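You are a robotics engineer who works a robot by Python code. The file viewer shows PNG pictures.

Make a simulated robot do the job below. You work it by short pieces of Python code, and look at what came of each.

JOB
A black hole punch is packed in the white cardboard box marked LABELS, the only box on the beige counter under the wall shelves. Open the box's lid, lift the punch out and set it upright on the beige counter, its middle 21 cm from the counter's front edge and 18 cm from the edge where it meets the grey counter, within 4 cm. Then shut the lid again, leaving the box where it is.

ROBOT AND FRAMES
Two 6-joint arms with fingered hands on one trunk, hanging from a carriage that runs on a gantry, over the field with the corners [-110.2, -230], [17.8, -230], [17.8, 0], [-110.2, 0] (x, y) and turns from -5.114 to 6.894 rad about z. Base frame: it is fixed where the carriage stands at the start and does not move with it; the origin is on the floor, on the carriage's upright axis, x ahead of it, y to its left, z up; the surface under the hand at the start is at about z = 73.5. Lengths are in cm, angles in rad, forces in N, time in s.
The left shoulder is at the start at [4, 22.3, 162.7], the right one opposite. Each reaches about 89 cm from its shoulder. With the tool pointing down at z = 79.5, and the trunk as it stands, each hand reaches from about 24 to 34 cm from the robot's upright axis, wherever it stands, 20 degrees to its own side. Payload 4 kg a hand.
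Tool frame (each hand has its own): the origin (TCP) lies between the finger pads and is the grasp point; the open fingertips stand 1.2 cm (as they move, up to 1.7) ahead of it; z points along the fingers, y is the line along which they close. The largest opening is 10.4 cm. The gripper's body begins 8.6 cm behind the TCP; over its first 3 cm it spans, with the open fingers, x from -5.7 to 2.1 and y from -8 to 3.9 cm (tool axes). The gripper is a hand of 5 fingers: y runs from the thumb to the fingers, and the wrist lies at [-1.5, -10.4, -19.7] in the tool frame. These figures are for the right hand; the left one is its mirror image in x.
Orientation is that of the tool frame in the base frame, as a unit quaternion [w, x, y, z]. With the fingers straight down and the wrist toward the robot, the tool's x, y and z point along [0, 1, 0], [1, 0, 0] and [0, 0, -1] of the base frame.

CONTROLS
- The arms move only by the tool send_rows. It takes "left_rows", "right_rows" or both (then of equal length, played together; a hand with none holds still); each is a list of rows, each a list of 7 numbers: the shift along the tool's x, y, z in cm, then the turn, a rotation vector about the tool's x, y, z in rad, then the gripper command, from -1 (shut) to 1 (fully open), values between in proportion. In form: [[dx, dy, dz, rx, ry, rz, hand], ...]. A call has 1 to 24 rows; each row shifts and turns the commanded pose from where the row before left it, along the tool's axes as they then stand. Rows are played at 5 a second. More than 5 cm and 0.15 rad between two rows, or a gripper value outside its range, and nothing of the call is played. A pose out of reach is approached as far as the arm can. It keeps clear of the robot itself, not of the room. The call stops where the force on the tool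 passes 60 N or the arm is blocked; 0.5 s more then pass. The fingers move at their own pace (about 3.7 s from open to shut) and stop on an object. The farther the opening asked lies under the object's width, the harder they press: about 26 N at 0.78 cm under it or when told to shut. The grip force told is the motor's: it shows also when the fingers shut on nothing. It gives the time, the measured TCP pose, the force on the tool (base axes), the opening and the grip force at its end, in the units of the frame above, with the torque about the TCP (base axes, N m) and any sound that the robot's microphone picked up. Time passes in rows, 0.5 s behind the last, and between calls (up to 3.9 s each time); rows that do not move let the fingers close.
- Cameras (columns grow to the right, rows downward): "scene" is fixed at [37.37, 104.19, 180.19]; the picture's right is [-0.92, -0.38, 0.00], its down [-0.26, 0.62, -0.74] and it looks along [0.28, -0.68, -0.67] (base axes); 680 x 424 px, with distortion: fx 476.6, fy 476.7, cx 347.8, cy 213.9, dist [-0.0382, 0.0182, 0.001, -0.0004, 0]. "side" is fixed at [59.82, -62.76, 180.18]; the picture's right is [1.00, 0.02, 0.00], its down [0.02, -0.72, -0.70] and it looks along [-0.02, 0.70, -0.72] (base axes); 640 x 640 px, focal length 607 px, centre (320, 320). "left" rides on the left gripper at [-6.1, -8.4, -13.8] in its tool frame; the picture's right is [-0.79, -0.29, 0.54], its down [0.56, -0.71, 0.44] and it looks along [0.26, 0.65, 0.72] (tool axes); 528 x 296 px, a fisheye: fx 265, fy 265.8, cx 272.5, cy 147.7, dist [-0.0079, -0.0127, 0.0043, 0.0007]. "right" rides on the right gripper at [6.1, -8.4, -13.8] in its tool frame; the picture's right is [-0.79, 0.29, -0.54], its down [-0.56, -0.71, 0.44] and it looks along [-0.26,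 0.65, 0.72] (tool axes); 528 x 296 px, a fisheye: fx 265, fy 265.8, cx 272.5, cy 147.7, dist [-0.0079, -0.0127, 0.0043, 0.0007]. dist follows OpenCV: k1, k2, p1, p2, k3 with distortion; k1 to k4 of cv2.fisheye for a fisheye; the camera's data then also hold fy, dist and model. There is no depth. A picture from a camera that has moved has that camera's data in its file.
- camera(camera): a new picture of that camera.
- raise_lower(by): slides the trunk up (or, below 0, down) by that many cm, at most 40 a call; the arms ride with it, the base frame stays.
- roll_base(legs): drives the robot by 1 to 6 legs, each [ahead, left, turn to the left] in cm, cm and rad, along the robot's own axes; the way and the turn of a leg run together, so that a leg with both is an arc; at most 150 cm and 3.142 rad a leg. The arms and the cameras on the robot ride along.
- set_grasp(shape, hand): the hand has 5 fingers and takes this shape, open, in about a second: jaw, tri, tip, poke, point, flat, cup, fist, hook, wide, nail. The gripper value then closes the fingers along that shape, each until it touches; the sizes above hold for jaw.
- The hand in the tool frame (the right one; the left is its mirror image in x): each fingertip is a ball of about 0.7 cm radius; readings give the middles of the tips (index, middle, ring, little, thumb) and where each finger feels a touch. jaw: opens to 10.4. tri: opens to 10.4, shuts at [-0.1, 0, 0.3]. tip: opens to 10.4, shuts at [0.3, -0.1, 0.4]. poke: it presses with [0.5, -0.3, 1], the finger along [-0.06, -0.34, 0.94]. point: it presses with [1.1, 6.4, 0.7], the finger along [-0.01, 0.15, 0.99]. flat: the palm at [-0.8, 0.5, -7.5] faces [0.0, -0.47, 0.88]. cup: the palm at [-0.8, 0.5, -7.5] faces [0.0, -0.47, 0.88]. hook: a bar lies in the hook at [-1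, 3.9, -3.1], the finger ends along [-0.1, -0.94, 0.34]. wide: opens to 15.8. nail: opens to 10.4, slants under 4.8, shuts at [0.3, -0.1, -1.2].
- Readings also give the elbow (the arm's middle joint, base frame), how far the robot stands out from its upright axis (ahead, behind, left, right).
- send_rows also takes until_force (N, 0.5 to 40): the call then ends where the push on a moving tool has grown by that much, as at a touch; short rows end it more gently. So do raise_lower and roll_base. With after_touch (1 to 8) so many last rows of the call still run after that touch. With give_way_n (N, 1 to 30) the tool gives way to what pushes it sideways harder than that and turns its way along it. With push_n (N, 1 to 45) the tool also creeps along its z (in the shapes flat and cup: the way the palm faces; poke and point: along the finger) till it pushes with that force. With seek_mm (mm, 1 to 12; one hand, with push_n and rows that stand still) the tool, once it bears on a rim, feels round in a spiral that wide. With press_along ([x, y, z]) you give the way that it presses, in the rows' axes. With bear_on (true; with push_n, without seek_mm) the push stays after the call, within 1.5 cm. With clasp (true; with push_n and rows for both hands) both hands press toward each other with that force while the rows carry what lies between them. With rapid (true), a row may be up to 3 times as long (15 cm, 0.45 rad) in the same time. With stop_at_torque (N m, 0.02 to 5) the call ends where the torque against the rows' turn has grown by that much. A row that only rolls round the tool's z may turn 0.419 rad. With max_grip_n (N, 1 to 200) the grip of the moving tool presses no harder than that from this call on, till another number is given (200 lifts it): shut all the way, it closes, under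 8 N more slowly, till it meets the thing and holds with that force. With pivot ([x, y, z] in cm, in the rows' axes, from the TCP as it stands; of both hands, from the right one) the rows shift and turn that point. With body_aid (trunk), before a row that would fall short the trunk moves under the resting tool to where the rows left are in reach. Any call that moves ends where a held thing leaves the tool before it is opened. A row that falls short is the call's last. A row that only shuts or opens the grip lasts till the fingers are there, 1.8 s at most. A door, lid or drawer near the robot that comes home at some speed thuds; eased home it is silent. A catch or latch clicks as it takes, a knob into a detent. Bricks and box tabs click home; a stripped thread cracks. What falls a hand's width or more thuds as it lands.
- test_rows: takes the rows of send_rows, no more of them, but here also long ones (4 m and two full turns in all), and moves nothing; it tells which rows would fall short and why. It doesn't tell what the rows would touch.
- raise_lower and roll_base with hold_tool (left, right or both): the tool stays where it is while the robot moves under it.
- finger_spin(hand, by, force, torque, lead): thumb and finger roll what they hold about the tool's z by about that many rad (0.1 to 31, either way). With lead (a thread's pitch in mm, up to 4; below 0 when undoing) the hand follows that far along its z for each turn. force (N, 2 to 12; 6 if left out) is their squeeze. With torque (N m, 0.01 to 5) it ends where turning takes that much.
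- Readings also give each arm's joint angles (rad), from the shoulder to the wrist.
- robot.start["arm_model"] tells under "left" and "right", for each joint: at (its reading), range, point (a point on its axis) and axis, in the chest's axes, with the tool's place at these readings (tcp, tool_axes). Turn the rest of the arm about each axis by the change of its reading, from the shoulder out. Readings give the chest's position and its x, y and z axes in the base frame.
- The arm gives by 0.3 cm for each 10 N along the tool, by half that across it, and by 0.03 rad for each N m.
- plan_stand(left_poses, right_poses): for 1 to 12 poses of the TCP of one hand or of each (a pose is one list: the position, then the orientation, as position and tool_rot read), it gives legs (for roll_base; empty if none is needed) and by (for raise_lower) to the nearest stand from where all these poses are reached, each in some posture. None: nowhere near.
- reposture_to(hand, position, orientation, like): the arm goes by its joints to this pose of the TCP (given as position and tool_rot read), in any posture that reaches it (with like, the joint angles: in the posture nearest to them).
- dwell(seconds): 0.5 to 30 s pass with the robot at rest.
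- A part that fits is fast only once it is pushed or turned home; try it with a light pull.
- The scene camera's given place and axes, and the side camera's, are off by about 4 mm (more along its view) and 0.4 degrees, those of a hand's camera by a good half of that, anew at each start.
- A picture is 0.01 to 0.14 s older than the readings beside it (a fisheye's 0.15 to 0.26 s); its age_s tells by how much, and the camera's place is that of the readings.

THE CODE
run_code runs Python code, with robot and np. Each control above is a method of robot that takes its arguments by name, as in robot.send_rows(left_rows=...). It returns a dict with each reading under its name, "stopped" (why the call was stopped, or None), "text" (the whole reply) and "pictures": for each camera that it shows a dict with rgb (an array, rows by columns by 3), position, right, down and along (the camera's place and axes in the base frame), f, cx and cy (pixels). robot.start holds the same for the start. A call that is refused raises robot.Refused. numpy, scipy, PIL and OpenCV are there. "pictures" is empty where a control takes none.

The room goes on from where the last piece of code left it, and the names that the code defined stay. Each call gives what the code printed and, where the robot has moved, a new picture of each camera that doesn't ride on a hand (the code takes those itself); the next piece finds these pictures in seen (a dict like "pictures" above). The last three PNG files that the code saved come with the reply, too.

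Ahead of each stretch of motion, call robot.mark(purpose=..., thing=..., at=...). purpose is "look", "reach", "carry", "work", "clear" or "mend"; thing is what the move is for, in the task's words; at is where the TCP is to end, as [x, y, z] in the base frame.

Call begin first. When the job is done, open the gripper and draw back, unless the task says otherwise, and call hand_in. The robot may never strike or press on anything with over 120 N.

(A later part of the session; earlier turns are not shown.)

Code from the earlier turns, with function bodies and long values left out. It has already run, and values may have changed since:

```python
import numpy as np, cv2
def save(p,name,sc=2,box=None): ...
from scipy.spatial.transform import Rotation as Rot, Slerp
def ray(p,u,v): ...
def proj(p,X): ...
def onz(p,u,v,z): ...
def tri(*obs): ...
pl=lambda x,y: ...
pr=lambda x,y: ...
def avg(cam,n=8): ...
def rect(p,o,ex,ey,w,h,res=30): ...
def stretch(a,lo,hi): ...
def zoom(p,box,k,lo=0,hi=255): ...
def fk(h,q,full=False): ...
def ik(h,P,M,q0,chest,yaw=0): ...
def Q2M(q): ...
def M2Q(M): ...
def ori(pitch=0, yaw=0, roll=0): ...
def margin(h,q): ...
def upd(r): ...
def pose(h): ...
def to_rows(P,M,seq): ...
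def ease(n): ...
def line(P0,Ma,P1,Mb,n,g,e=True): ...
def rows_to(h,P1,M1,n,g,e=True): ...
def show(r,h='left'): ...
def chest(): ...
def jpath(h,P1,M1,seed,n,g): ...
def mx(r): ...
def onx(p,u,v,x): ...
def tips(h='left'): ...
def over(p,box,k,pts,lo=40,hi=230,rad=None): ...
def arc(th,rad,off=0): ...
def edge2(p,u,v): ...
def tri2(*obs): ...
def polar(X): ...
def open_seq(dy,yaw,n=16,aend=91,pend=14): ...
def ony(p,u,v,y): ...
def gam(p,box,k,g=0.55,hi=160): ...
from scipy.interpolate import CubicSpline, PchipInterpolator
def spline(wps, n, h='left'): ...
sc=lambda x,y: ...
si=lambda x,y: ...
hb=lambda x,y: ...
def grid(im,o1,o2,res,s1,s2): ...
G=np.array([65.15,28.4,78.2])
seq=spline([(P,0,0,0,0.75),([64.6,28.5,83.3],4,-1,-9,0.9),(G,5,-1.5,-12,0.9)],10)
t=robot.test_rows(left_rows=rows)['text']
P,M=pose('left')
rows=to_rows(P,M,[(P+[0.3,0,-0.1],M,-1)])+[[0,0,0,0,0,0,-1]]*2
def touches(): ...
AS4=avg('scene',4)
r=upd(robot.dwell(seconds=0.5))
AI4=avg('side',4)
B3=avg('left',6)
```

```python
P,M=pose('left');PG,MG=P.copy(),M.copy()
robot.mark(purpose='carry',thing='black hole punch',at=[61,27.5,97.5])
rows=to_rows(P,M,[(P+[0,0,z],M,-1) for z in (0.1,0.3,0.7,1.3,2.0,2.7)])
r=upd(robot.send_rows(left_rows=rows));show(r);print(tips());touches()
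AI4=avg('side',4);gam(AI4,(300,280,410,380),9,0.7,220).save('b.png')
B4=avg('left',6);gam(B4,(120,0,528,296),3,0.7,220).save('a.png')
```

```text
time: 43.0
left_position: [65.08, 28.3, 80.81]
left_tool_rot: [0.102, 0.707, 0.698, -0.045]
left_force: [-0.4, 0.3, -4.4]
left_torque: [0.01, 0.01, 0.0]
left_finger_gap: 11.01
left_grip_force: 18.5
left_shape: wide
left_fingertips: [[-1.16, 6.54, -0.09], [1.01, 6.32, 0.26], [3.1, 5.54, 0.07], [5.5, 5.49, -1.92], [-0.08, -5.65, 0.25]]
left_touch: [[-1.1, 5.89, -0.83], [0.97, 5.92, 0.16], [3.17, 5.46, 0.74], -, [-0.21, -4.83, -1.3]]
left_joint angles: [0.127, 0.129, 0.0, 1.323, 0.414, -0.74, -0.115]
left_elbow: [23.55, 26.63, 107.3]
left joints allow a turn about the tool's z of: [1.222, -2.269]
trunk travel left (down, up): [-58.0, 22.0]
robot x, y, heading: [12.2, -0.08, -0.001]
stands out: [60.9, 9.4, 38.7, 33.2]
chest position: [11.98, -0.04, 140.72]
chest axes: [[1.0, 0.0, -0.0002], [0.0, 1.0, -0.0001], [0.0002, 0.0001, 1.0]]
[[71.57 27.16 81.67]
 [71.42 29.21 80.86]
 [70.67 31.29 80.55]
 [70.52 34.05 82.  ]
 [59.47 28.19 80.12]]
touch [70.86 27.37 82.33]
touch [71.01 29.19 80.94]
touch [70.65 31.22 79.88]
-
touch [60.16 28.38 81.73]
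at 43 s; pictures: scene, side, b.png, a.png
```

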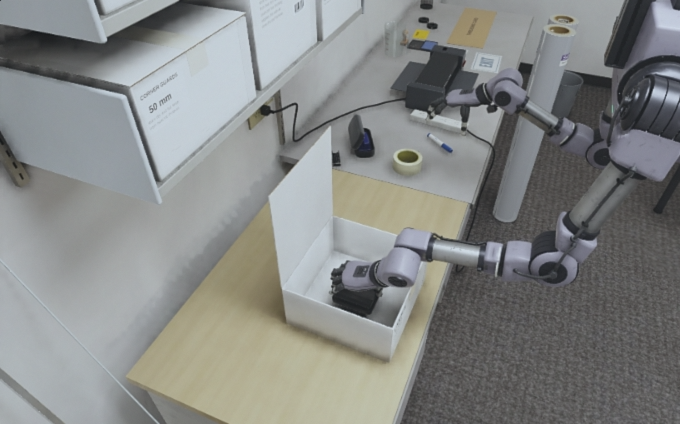

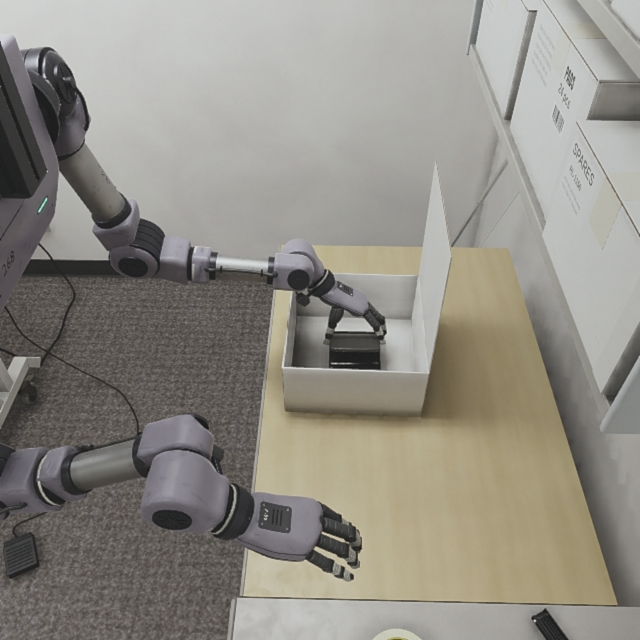

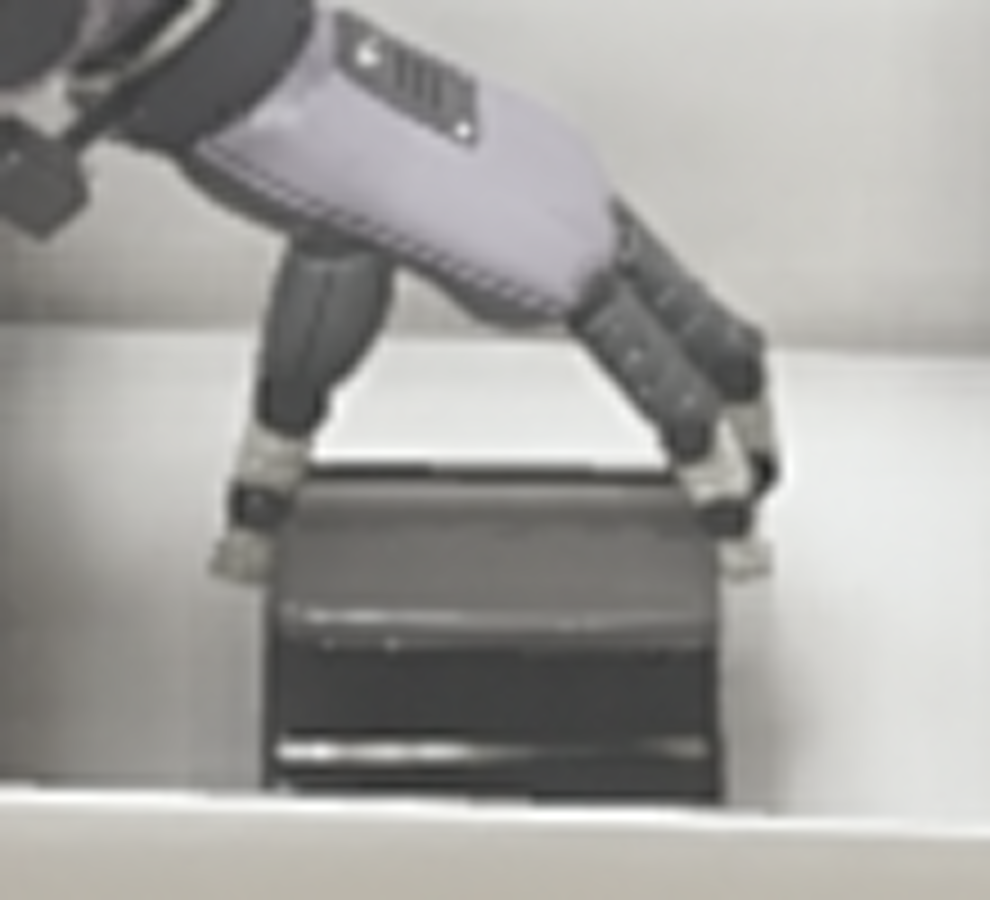

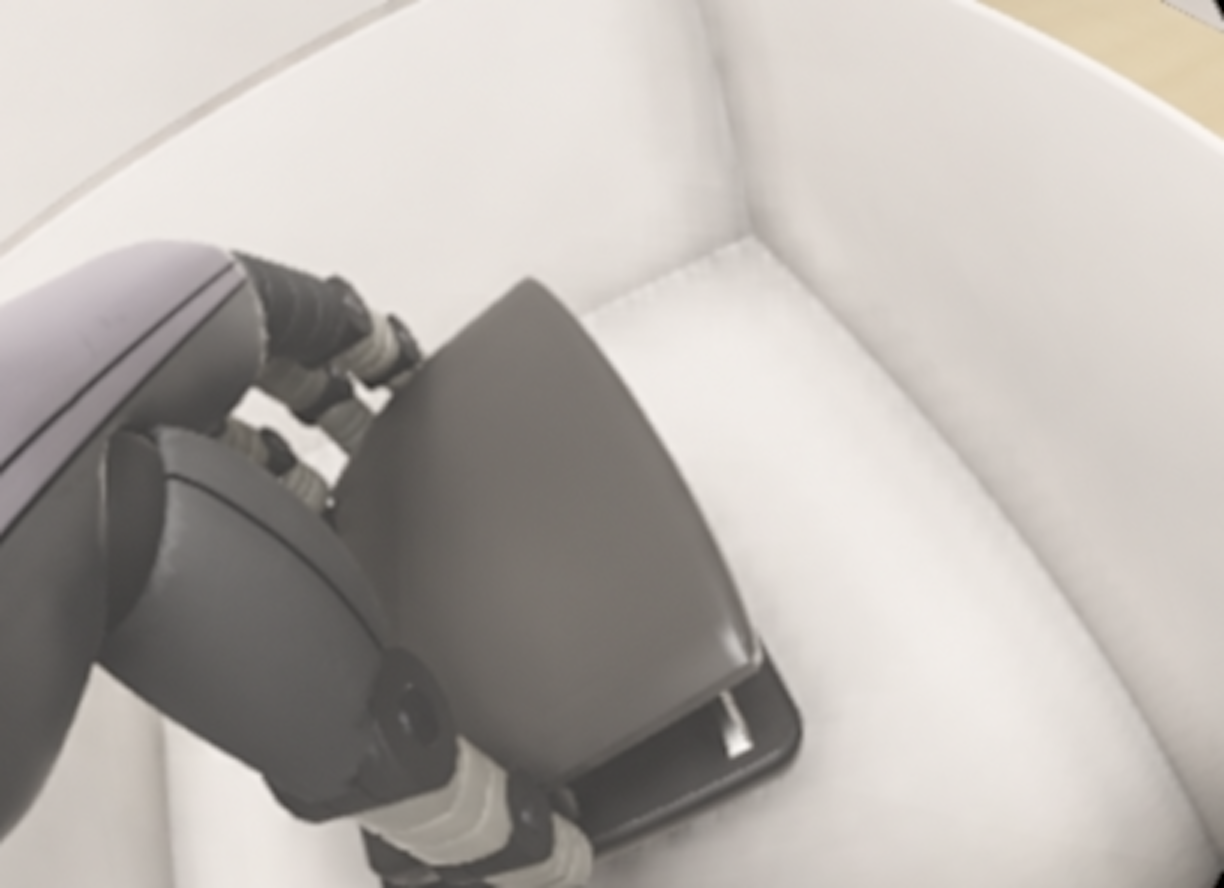

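```python
T0=r['left_touch']
P,M=pose('left')
pts=np.array([P,[64.3,28.1,89],[61,27.5,97.5]]);d=np.r_[0,np.cumsum(np.linalg.norm(np.diff(pts,axis=0),axis=1))]
seq=[(p,M,-1) for p in PchipInterpolator(d/d[-1],pts)(ease(11))]
rows=to_rows(P,M,seq);t=robot.test_rows(left_rows=rows)['text'];print(t)
if 'every row is in reach' in t:
    r=upd(robot.send_rows(left_rows=rows));show(r)
    try:
        slip=max(abs(r['left_touch'][i][2]-T0[i][2]) for i in (0,4))
    except Exception as e:
        slip=9;print(e,r.get('left_touch'))
    print('slip',slip)
    if slip<0.15 and not r['stopped']:
        robot.mark(purpose='carry',thing='black hole punch',at=[66,-6.3,78.3])
        r=upd(robot.roll_base(legs=[[0,0,-0.42]]));show(r)
    AI4=avg('side',4);AS4=avg('scene',4)
    B5=avg('left',6);gam(B5,(120,0,528,296),3,0.7,220).save('a.png')
```

```text
every row is in reach
left fingertips at the last pose, as now bent (base frame): [[67.5, 26.4, 98.4], [67.4, 28.5, 97.6], [66.7, 30.6, 97.2], [66.6, 33.4, 98.6], [55.5, 27.6, 96.7]]
time: 45.9
left_position: [61.01, 27.63, 97.56]
left_tool_rot: [0.102, 0.708, 0.698, -0.044]
left_force: [-0.1, -0.2, -3.9]
left_torque: [0.02, 0.03, 0.01]
left_finger_gap: 10.32
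left_grip_force: 17.8
left_shape: wide
left_fingertips: [[-1.16, 6.54, -0.09], [1.01, 6.32, 0.26], [3.06, 5.76, 0.02], [5.5, 5.49, -1.92], [0.01, -5.48, 0.32]]
left_touch: [[-1.19, 5.89, -0.78], [0.97, 5.71, 0.19], [3.17, 5.58, 0.66], -, [-0.22, -4.86, -1.23]]
left_joint angles: [-0.005, 0.199, 0.0, 1.986, 0.335, -1.229, 0.147]
left_elbow: [18.76, 29.09, 106.84]
left joints allow a turn about the tool's z of: [1.92, -1.92]
trunk travel left (down, up): [-58.0, 22.0]
robot x, y, heading: [12.2, -0.08, -0.001]
stands out: [56.9, 9.4, 37.4, 33.2]
chest position: [11.98, -0.03, 140.72]
chest axes: [[1.0, 0.0, -0.0002], [0.0, 1.0, -0.0001], [0.0002, 0.0001, 1.0]]
slip 0.07000000000000006
time: 48.1
left_position: [68.11, 5.56, 97.54]
left_tool_rot: [0.09, 0.836, 0.538, -0.064]
left_force: [-0.4, 0.4, -3.2]
left_torque: [0.03, 0.03, 0.0]
left_finger_gap: 10.31
left_grip_force: 17.9
left_shape: wide
left_fingertips: [[-1.16, 6.54, -0.09], [1.01, 6.32, 0.26], [3.09, 5.64, 0.15], [5.5, 5.49, -1.92], [0.01, -5.44, 0.3]]
left_touch: [[-1.26, 5.95, -0.76], [0.98, 5.82, 0.2], [3.18, 5.61, 0.62], -, [-0.05, -4.74, -1.3]]
left_joint angles: [-0.005, 0.199, 0.0, 1.984, 0.335, -1.227, 0.147]
left_elbow: [29.96, 23.76, 107.03]
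trunk travel left (down, up): [-58.0, 22.0]
robot x, y, heading: [11.63, -0.18, -0.415]
stands out: [56.9, 9.4, 37.4, 33.2]
chest position: [11.98, -0.03, 140.72]
chest axes: [[0.9156, -0.4022, -0.0002], [0.4022, 0.9156, -0.0001], [0.0002, 0.0, 1.0]]
at 48 s; pictures: scene, side, a.png
```

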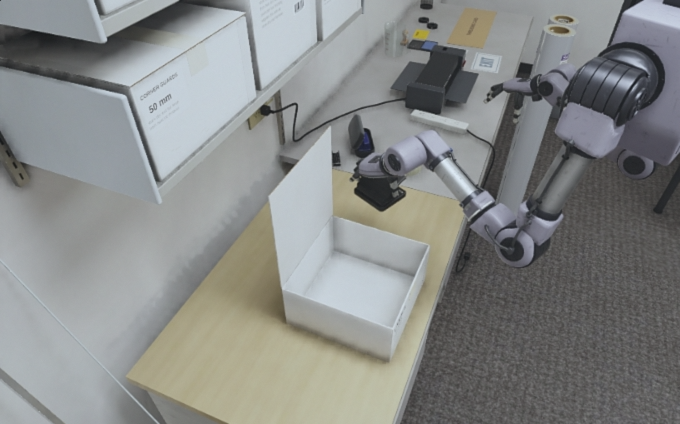

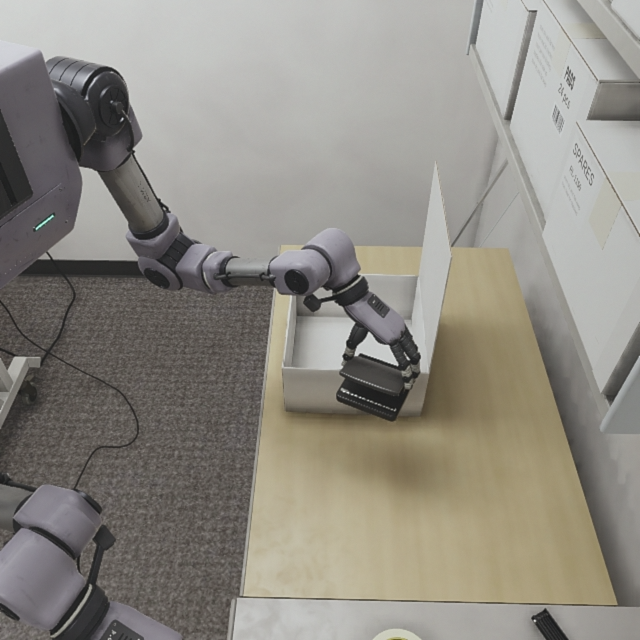

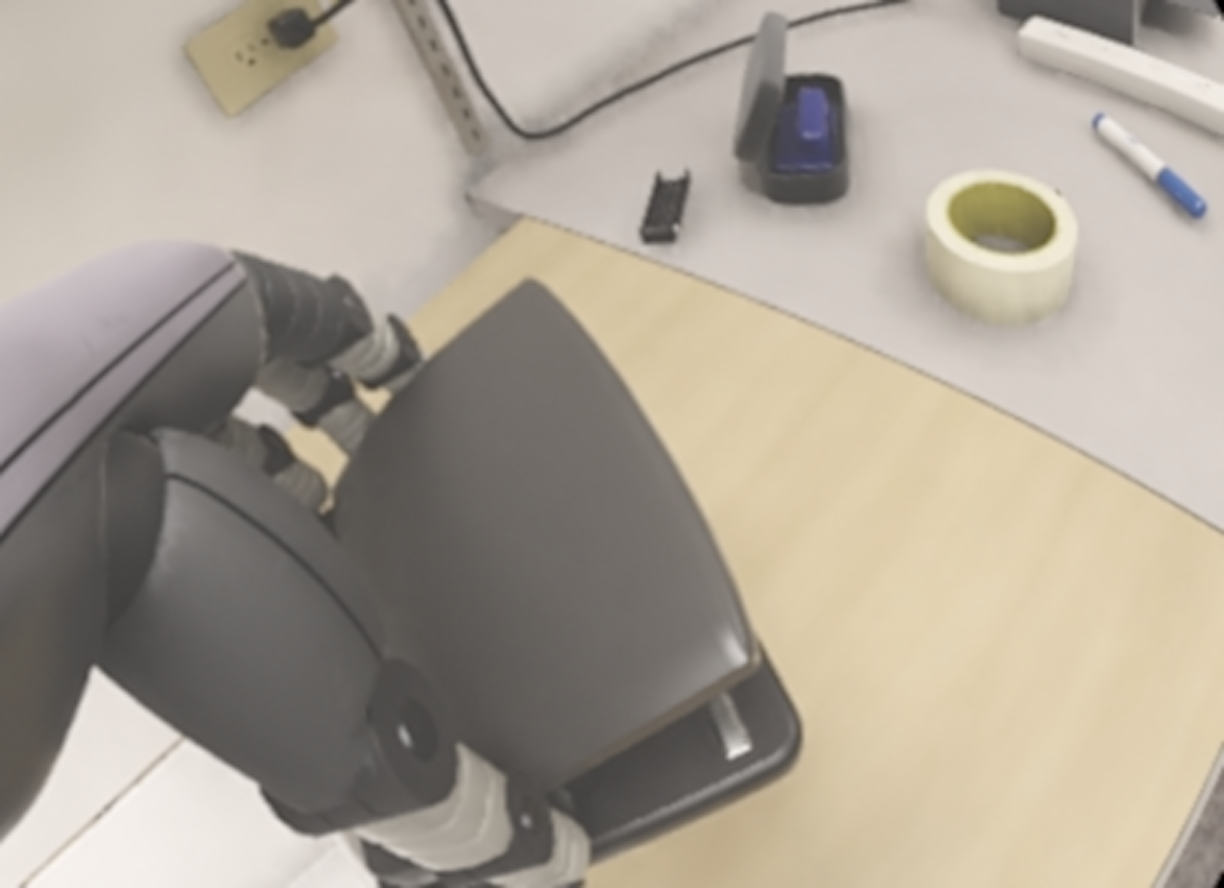

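```python
for x,y in [(800,318),(1000,410),(1200,519),(1200,785),(1175,850)]: print(onz(B5,120+x/3,y/3,73.5))
P,M=pose('left')
off=M@MG.T@np.array([0.55,-0.2,0]);T=np.array([66.5,-6.6,79.3])-off*[1,1,0];print(T)
pts=np.array([P,[T[0]+0.4,T[1]+2.5,92.5],[T[0],T[1],84],T]);d=np.r_[0,np.cumsum(np.linalg.norm(np.diff(pts,axis=0),axis=1))]
seq=[(p,M,-1) for p in PchipInterpolator(d/d[-1],pts)(ease(14))]
rows=to_rows(P,M,seq);t=robot.test_rows(left_rows=rows)['text'];print(t)
if 'every row is in reach' in t:
    r=upd(robot.send_rows(left_rows=rows));print(r['stopped'],r['left_position'],r['left_force'])
    if not r['stopped']:
        P,M=pose('left')
        r=upd(robot.send_rows(left_rows=to_rows(P,M,[(P-[0,0,0.2*i],M,-1) for i in range(1,10)]),until_force=3));show(r)
    AI4=avg('side',4);gam(AI4,(290,400,430,520),7,0.7,220).save('b.png')
    B6=avg('left',6);gam(B6,(120,0,528,296),3,0.7,220).save('a.png')
```

```text
[ 81.49 -24.39  73.5 ]
[ 66.47 -24.24  73.5 ]
[ 52.18 -24.16  73.5 ]
[ 46.09 -10.83  73.5 ]
[45.71 -7.49 73.5 ]
[66.08 -6.2  79.3 ]
every row is in reach
left fingertips at the last pose, as now bent (base frame): [[71.5, -9.9, 80.2], [72.2, -7.9, 79.4], [72.5, -5.7, 79.0], [73.4, -3.1, 80.5], [61.1, -4.0, 78.6]]
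None [66.16, -6.21, 79.2] [0.0, 0.3, -3.9]
time: 53.5
left_position: [66.03, -6.28, 78.06]
left_tool_rot: [0.089, 0.836, 0.537, -0.065]
left_force: [0.6, 0.4, -1.7]
left_torque: [0.07, 0.09, 0.0]
left_finger_gap: 10.35
left_grip_force: 18.0
left_shape: wide
left_fingertips: [[-1.19, 6.4, -0.14], [1.02, 6.19, 0.2], [3.12, 5.8, 0.09], [5.5, 5.49, -1.92], [-0.06, -5.55, 0.19]]
left_touch: [[-1.23, 5.89, -0.78], [1.02, 5.84, 0.2], -, -, [-0.12, -4.89, -1.35]]
left_joint angles: [0.106, -0.141, 0.0, 1.248, 0.093, -0.632, -0.037]
left_elbow: [28.55, 11.54, 107.4]
left joints allow a turn about the tool's z of: [1.571, -0.175]
trunk travel left (down, up): [-58.0, 22.0]
robot x, y, heading: [11.63, -0.18, -0.415]
stands out: [59.7, 9.4, 28.6, 33.2]
chest position: [11.99, -0.03, 140.71]
chest axes: [[0.9155, -0.4022, -0.0001], [0.4022, 0.9155, 0.0], [0.0001, 0.0, 1.0]]
stopped in row 8 (left hand): the force on the tool changed by as much as was asked; the commanded pose now lies on the row's line, as far along as the tool got
at 54 s; pictures: scene, side, b.png, a.png
```

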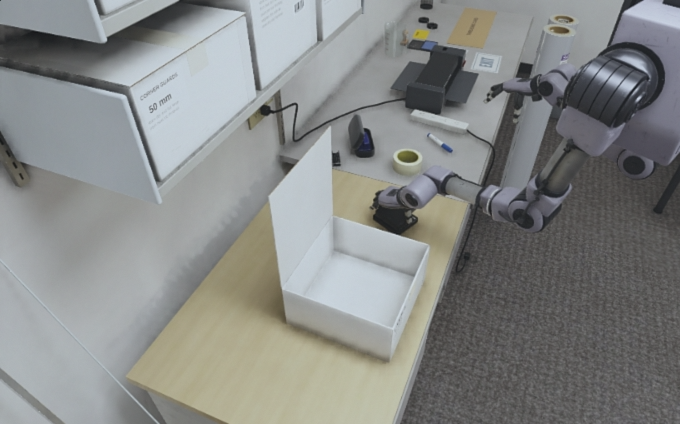

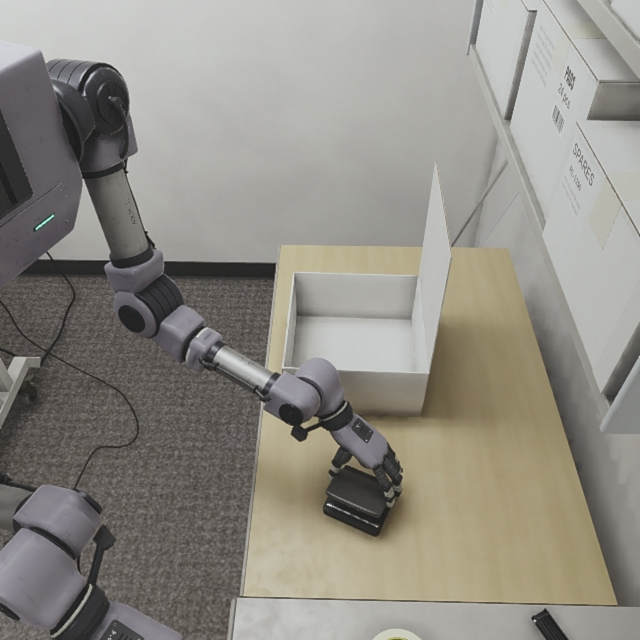

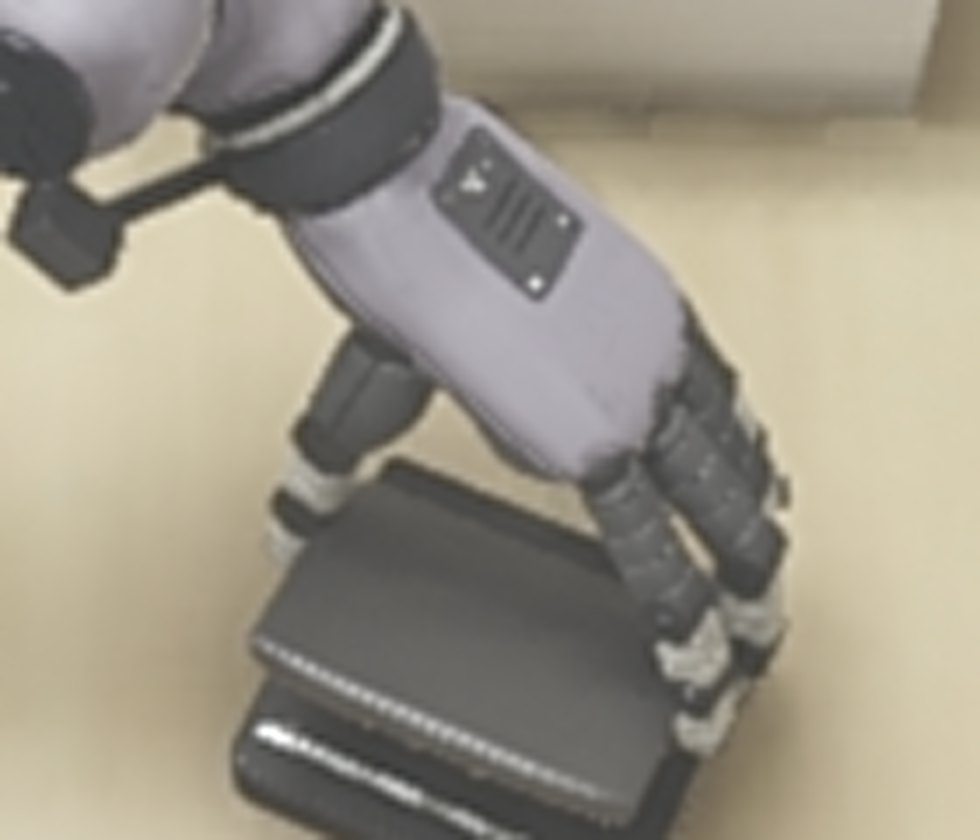

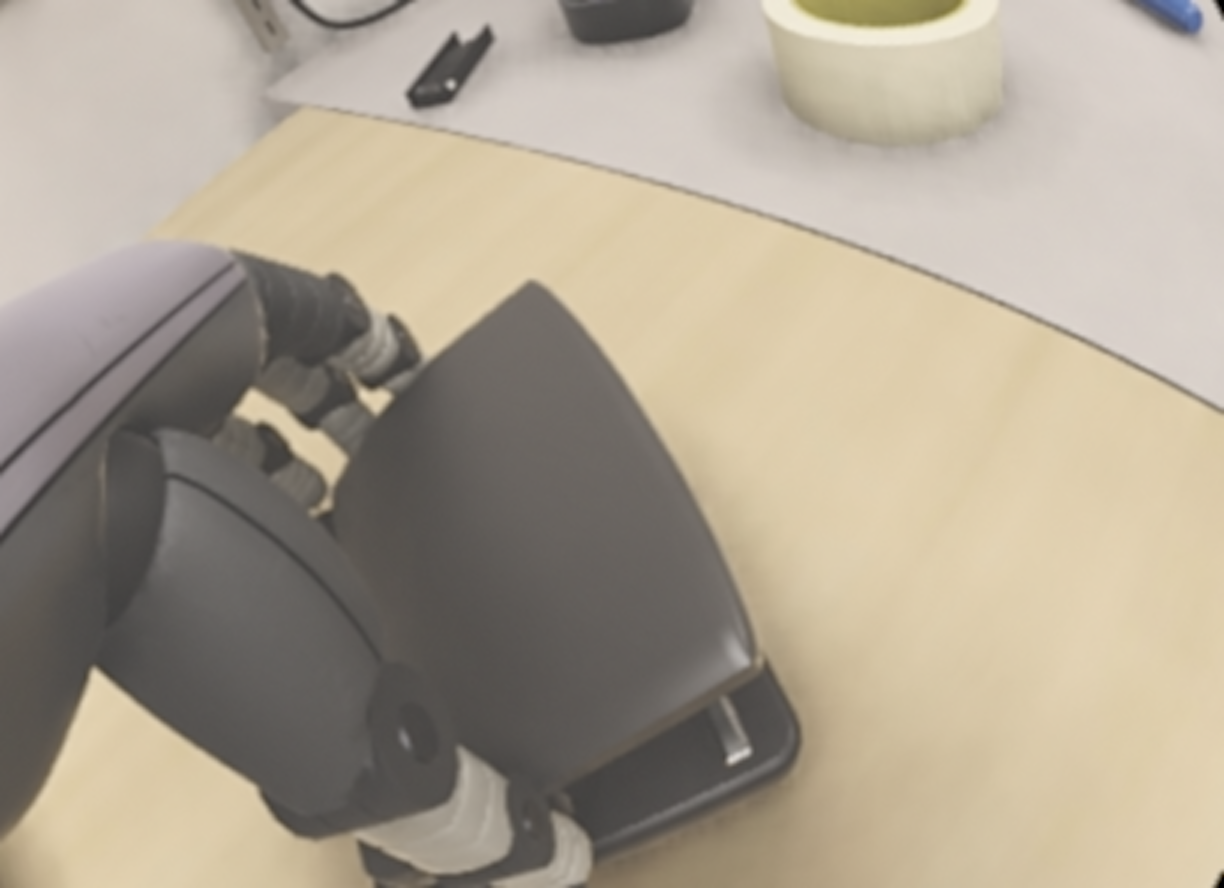

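```python
P,M=pose('left');ch,yaw=chest();yd=np.degrees(yaw)
E=ch+Rot.from_euler('z',yaw).apply([54,27.2,0]);E[2]=119
seq=[(P-[0,0,0.1],M,-1)]
robot.mark(purpose='clear',thing='black hole punch',at=[float(x) for x in P+[0,0,10]])
r=upd(robot.send_rows(left_rows=to_rows(P,M,seq)+[[0,0,0,0,0,0,0.8]]));print(r['stopped'],r['left_finger_gap'],r.get('left_touch'),r['left_force'])
P,M=pose('left')
seq=spline([(P,5,yd-1.5,-12,0.8),(P+[0,0.3,7],5,yd-1.5,-11,0.8),(P+[1,2,17],8,yd-1,-8,0.5),(E,18,yd,0,0.0)],15)
rows=to_rows(P,M,seq);t=robot.test_rows(left_rows=rows)['text'];print(E,mx(rows),t)
AI4=avg('side',4);gam(AI4,(300,430,430,550),7,0.7,220).save('b.png')
if 'every row is in reach' in t and r['left_finger_gap']>13 and not r.get('left_touch'):
    r=upd(robot.send_rows(left_rows=rows));print(r['stopped'],r['left_position'])
    if not r['stopped']:
        robot.mark(purpose='reach',thing="box's lid",at=[78.5,27.2,115.5])
        r=upd(robot.roll_base(legs=[[0,0,float(-yaw)]]));show(r);print(tips())
AI5=avg('side',6);AS5=avg('scene',6)
zoom(AI5,(270,150,470,550),3).save('a.png');zoom(AS5,(260,120,480,370),4).save('c.png')
```

```text
None 14.35 None [-0.6, -0.1, -0.2]
[ 72.37   3.09 119.  ] (np.float64(3.2167311458182404), np.float64(0.029983674404994377)) left hand would fall short: row 7 (row 7: the arm would meet the robot's body; short by 1.7 cm and 0.017 rad; another posture of the arm reaches the last pose; with body_aid the robot looks for a place from which the rows are in reach)
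left fingertips at the last pose, as now bent (base frame): [[78.5, -1.2, 122.7], [79.4, 1.1, 122.2], [80.1, 3.3, 122.6], [80.0, 6.0, 124.1], [65.3, 6.2, 117.5]]
at 56 s; pictures: scene, side, b.png, a.png, c.png
```

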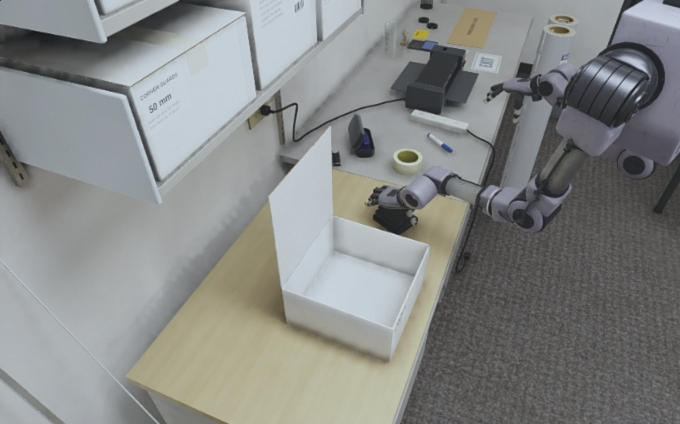

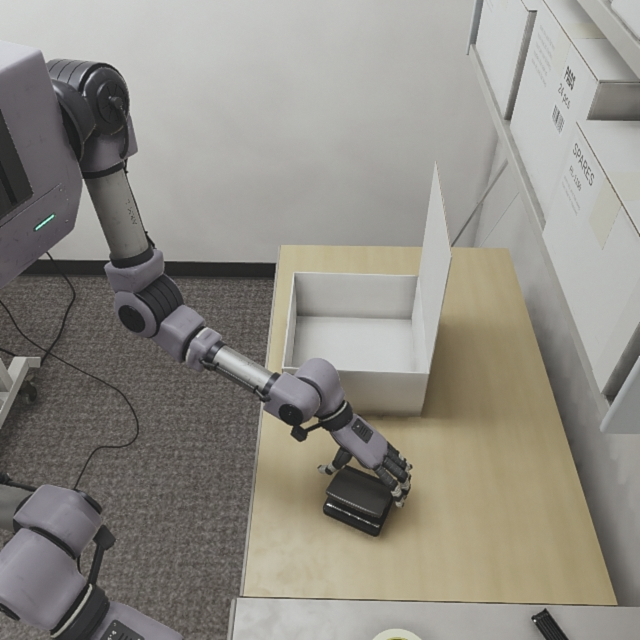

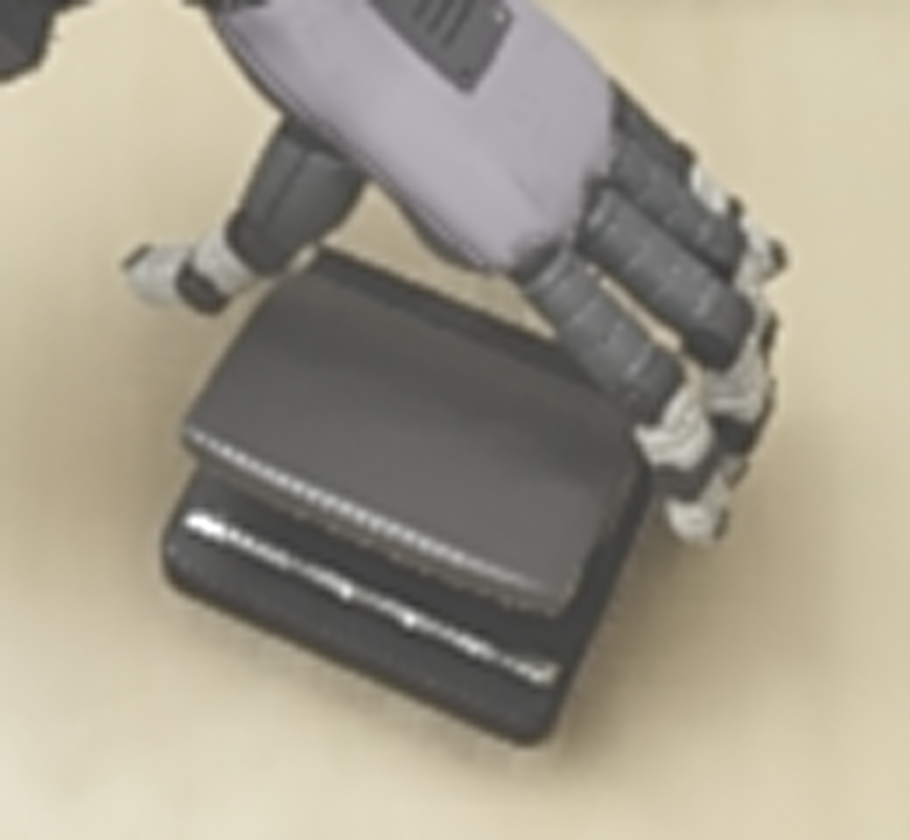

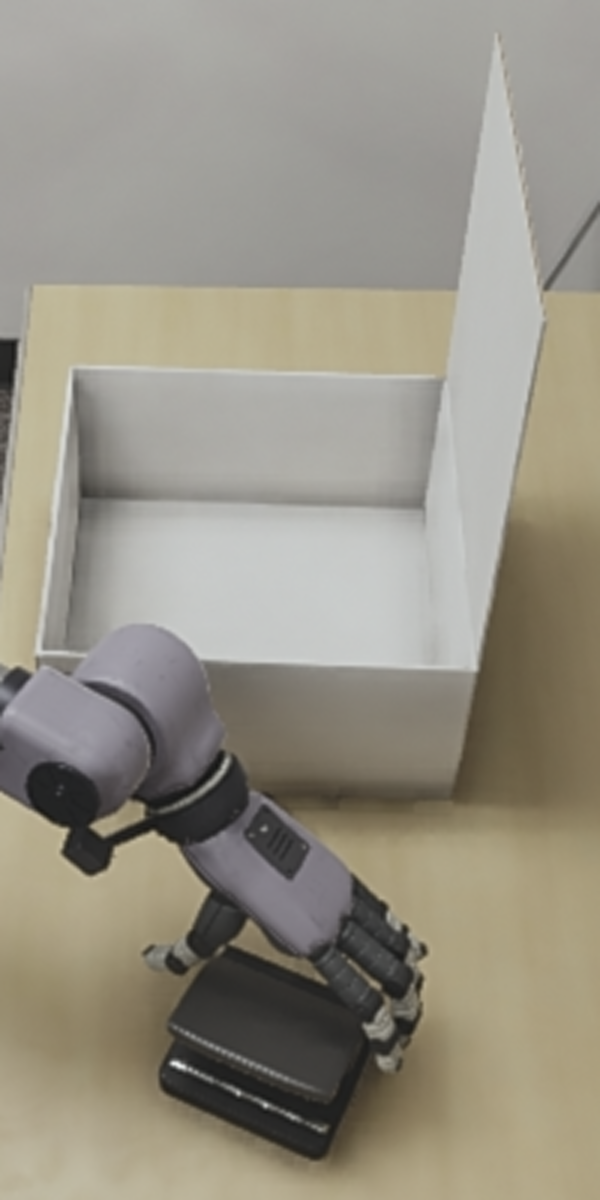

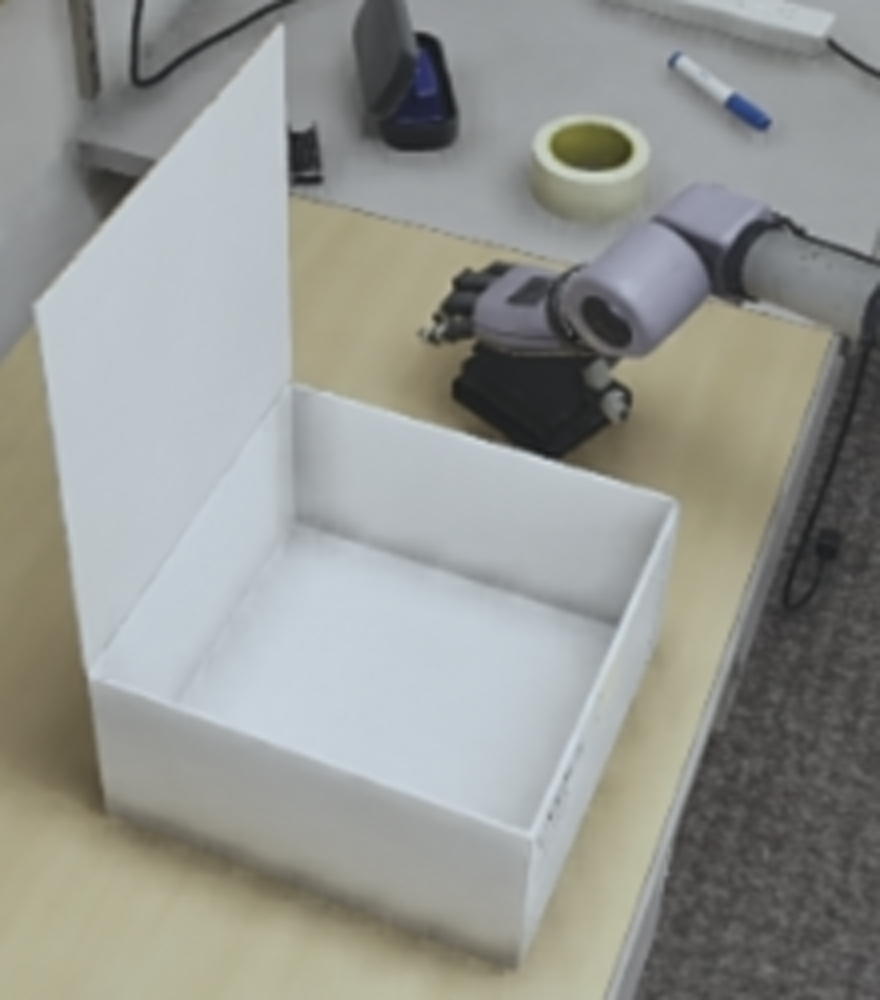

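```python
seq=spline([(P,5,yd-1.5,-12,0.8),(P+[0.2,0.9,6.5],5,yd-1.5,-12,0.8),(P+[2.5,5.5,17],8,yd-1,-9,0.5),(E,18,yd,0,0.0)],15)
rows=to_rows(P,M,seq);t=robot.test_rows(left_rows=rows)['text'];print(E,mx(rows),t)
if 'every row is in reach' in t:
    robot.mark(purpose='clear',thing='black hole punch',at=[float(x) for x in E])
    r=upd(robot.send_rows(left_rows=rows));print(r['stopped'],r['left_position']);print(tips())
    if not r['stopped'] and tips()[:4,2].min()>119.2:
        robot.mark(purpose='reach',thing="box's lid",at=[78.5,27.2,115.5])
        r=upd(robot.roll_base(legs=[[0,0,float(-yaw)]]));show(r);print(tips())
AI5=avg('side',6);AS5=avg('scene',6)
gam(AI5,(300,440,420,550),8,0.7,220).save('a.png');gam(AS5,(355,180,435,245),12,0.7,220).save('c.png')
print('lid top R',tri((AI5,270+545/3,150+320/3),(AS5,260+283/4,120+22/4)),'L',tri((AI5,270+497/3,150+34/3),(AS5,260+35/4,120+304/4)))
```

```text
[ 72.37   3.09 119.  ] (np.float64(3.263752141376043), np.float64(0.03464955488521184)) every row is in reach
left fingertips at the last pose, as now bent (base frame): [[78.5, -1.2, 122.7], [79.4, 1.1, 122.2], [80.1, 3.3, 122.6], [80.0, 6.0, 124.1], [65.3, 6.2, 117.5]]
None [72.3, 3.26, 118.88]
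[[ 75.93   0.61 119.77]
 [ 76.89   2.37 119.94]
 [ 77.6    4.19 120.32]
 [ 77.75   6.53 121.35]
 [ 68.65   4.92 117.11]]
time: 60.8
left_position: [66.02, 26.77, 118.95]
left_tool_rot: [0.108, 0.702, 0.695, 0.108]
left_force: [-1.1, -0.8, -1.0]
left_torque: [-0.03, 0.0, 0.02]
left_finger_gap: 8.19
left_grip_force: 0.1
left_shape: wide
left_fingertips: [[-0.99, 4.64, 0.53], [1.06, 4.66, 0.38], [3.01, 4.69, -0.01], [5.21, 4.22, -1.23], [-0.03, -4.81, 0.34]]
left_joint angles: [0.372, 0.007, 0.0, 2.225, 0.009, -1.642, 0.0]
left_elbow: [31.4, 22.58, 109.7]
trunk travel left (down, up): [-58.0, 22.0]
robot x, y, heading: [12.12, -0.34, -0.004]
stands out: [60.0, 9.4, 33.3, 33.2]
chest position: [12.0, -0.04, 140.72]
chest axes: [[1.0, -0.0049, 0.0], [0.0049, 1.0, -0.0002], [0.0, 0.0002, 1.0]]
[[ 70.59  25.73 119.84]
 [ 70.59  27.78 120.  ]
 [ 70.52  29.73 120.38]
 [ 69.72  31.94 121.4 ]
 [ 61.54  26.79 117.17]]
lid top R (array([ 79.32,  12.93, 117.76]), array([0.27, 0.27])) L (array([ 80.05,  42.  , 117.6 ]), array([0.4, 0.4]))
at 61 s; pictures: scene, side, a.png, c.png
```

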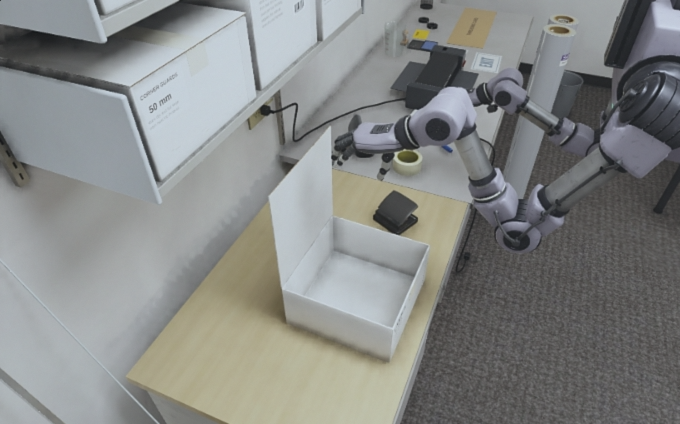

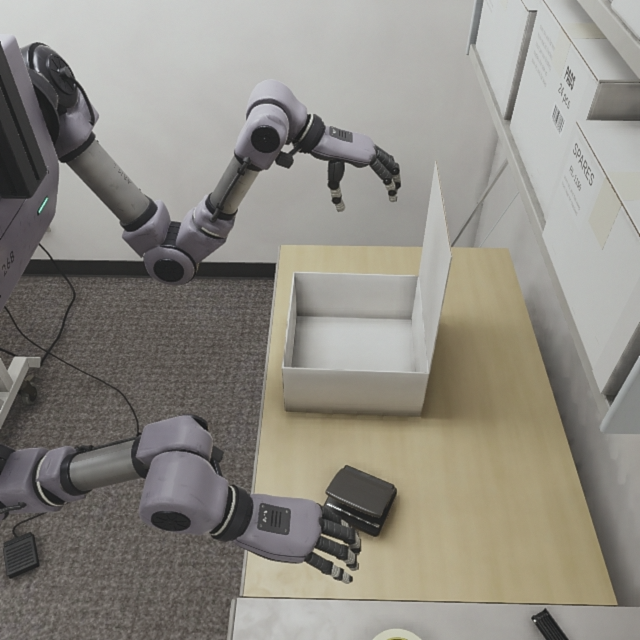

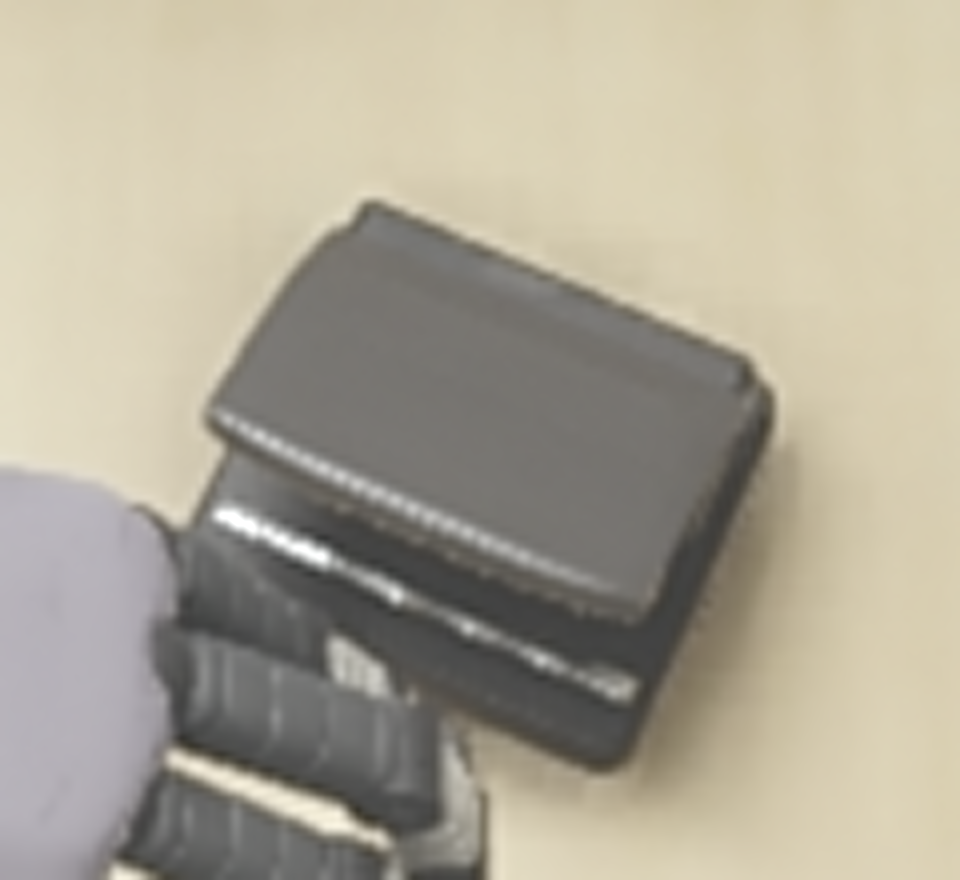

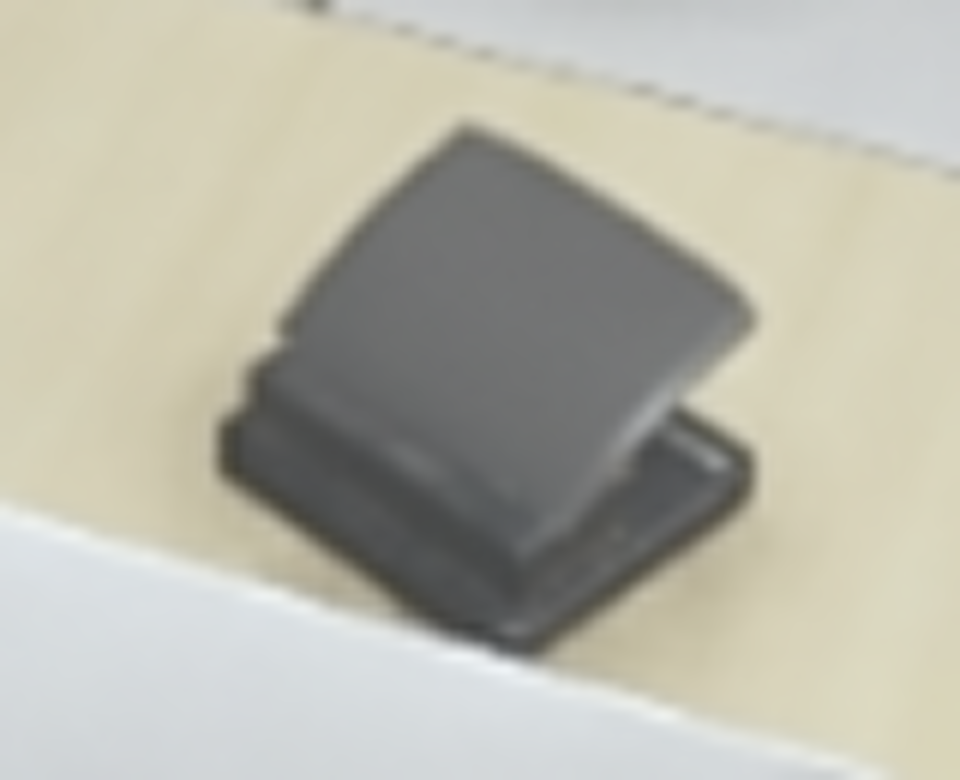

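```python
a=onz(AS5,355+217/12,180+450/12,74.2);b=onz(AS5,355+756/12,180+472/12,74.2);print('punch (scene)',(a+b)/2)
a=onz(AI4,300+160/7,430+560/7,74.2);b=onz(AI5,300+777/8,440+408/8,74.2);print('punch (side)',(a+b)/2)
H=np.array([79.85,27.0,88.3]);g3=-0.62
P,M=pose('left')
seq=spline([(P,18,0,0,-0.1),([77.3,27,119.4],18,0,0,-0.55),([79.2,27,118.3],18,0,0,g3),([79.4,27,115.3],18,0,0,g3)],11)
for th in (87.5,85.3,83,81,80):
    seq.append((arc(th,27.0),ori(18+(89-th)*0.6),g3))
rows=to_rows(P,M,seq);t=robot.test_rows(left_rows=rows)['text'];print(mx(rows),t);print(np.array([x[0] for x in seq]))
if 'every row is in reach' in t:
    robot.mark(purpose='work',thing="box's lid",at=[float(x) for x in seq[-1][0]])
    r=upd(robot.send_rows(left_rows=rows));show(r);print(tips())
    AI6=avg('side',4);zoom(AI6,(270,120,520,430),4).save('c.png')
```

```text
punch (scene) [66.52 -7.23 74.2 ]
punch (side) [66.11 -6.84 74.2 ]
(np.float64(1.85792660217937), np.float64(0.024085543677521713)) every row is in reach
left fingertips at the last pose, as now bent (base frame): [[79.5, 26.0, 116.3], [79.6, 28.0, 116.5], [79.4, 30.0, 116.8], [78.5, 32.2, 117.7], [71.0, 27.0, 112.7]]
[[ 66.79  26.8  119.03]
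 [ 68.31  26.84 119.16]
 [ 70.14  26.89 119.27]
 [ 71.91  26.94 119.34]
 [ 73.63  26.97 119.38]
 [ 75.29  26.99 119.4 ]
 [ 76.92  27.   119.4 ]
 [ 78.71  27.   118.88]
 [ 79.3   27.   117.61]
 [ 79.39  27.   116.16]
 [ 79.4   27.   115.3 ]
 [ 78.67  27.   115.27]
 [ 77.64  27.   115.21]
 [ 76.56  27.   115.1 ]
 [ 75.63  27.   114.97]
 [ 75.16  27.   114.89]]
time: 64.3
left_position: [75.06, 27.1, 114.99]
left_tool_rot: [0.142, 0.692, 0.693, 0.145]
left_force: [-0.7, -0.7, -0.1]
left_torque: [-0.01, 0.02, 0.02]
left_finger_gap: 3.23
left_grip_force: 0.2
left_shape: wide
left_fingertips: [[-0.89, 2.17, 0.53], [1.04, 2.22, 0.45], [2.78, 2.27, 0.01], [4.82, 2.24, -1.27], [-0.03, -2.28, 0.34]]
left_joint angles: [0.414, 0.01, 0.0, 1.892, 0.002, -1.251, 0.005]
left_elbow: [32.99, 22.41, 110.19]
left joints allow a turn about the tool's z of: [1.92, -2.094]
trunk travel left (down, up): [-58.0, 22.0]
robot x, y, heading: [12.12, -0.34, -0.004]
stands out: [67.3, 9.4, 33.7, 33.2]
chest position: [11.99, -0.03, 140.72]
chest axes: [[1.0, -0.0045, -0.0001], [0.0045, 1.0, 0.0], [0.0001, 0.0, 1.0]]
[[ 77.26  26.21 115.36]
 [ 77.27  28.14 115.46]
 [ 77.14  29.88 115.89]
 [ 76.6   31.92 117.06]
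 [ 73.1   27.07 113.77]]
at 64 s; pictures: scene, side, c.png
```

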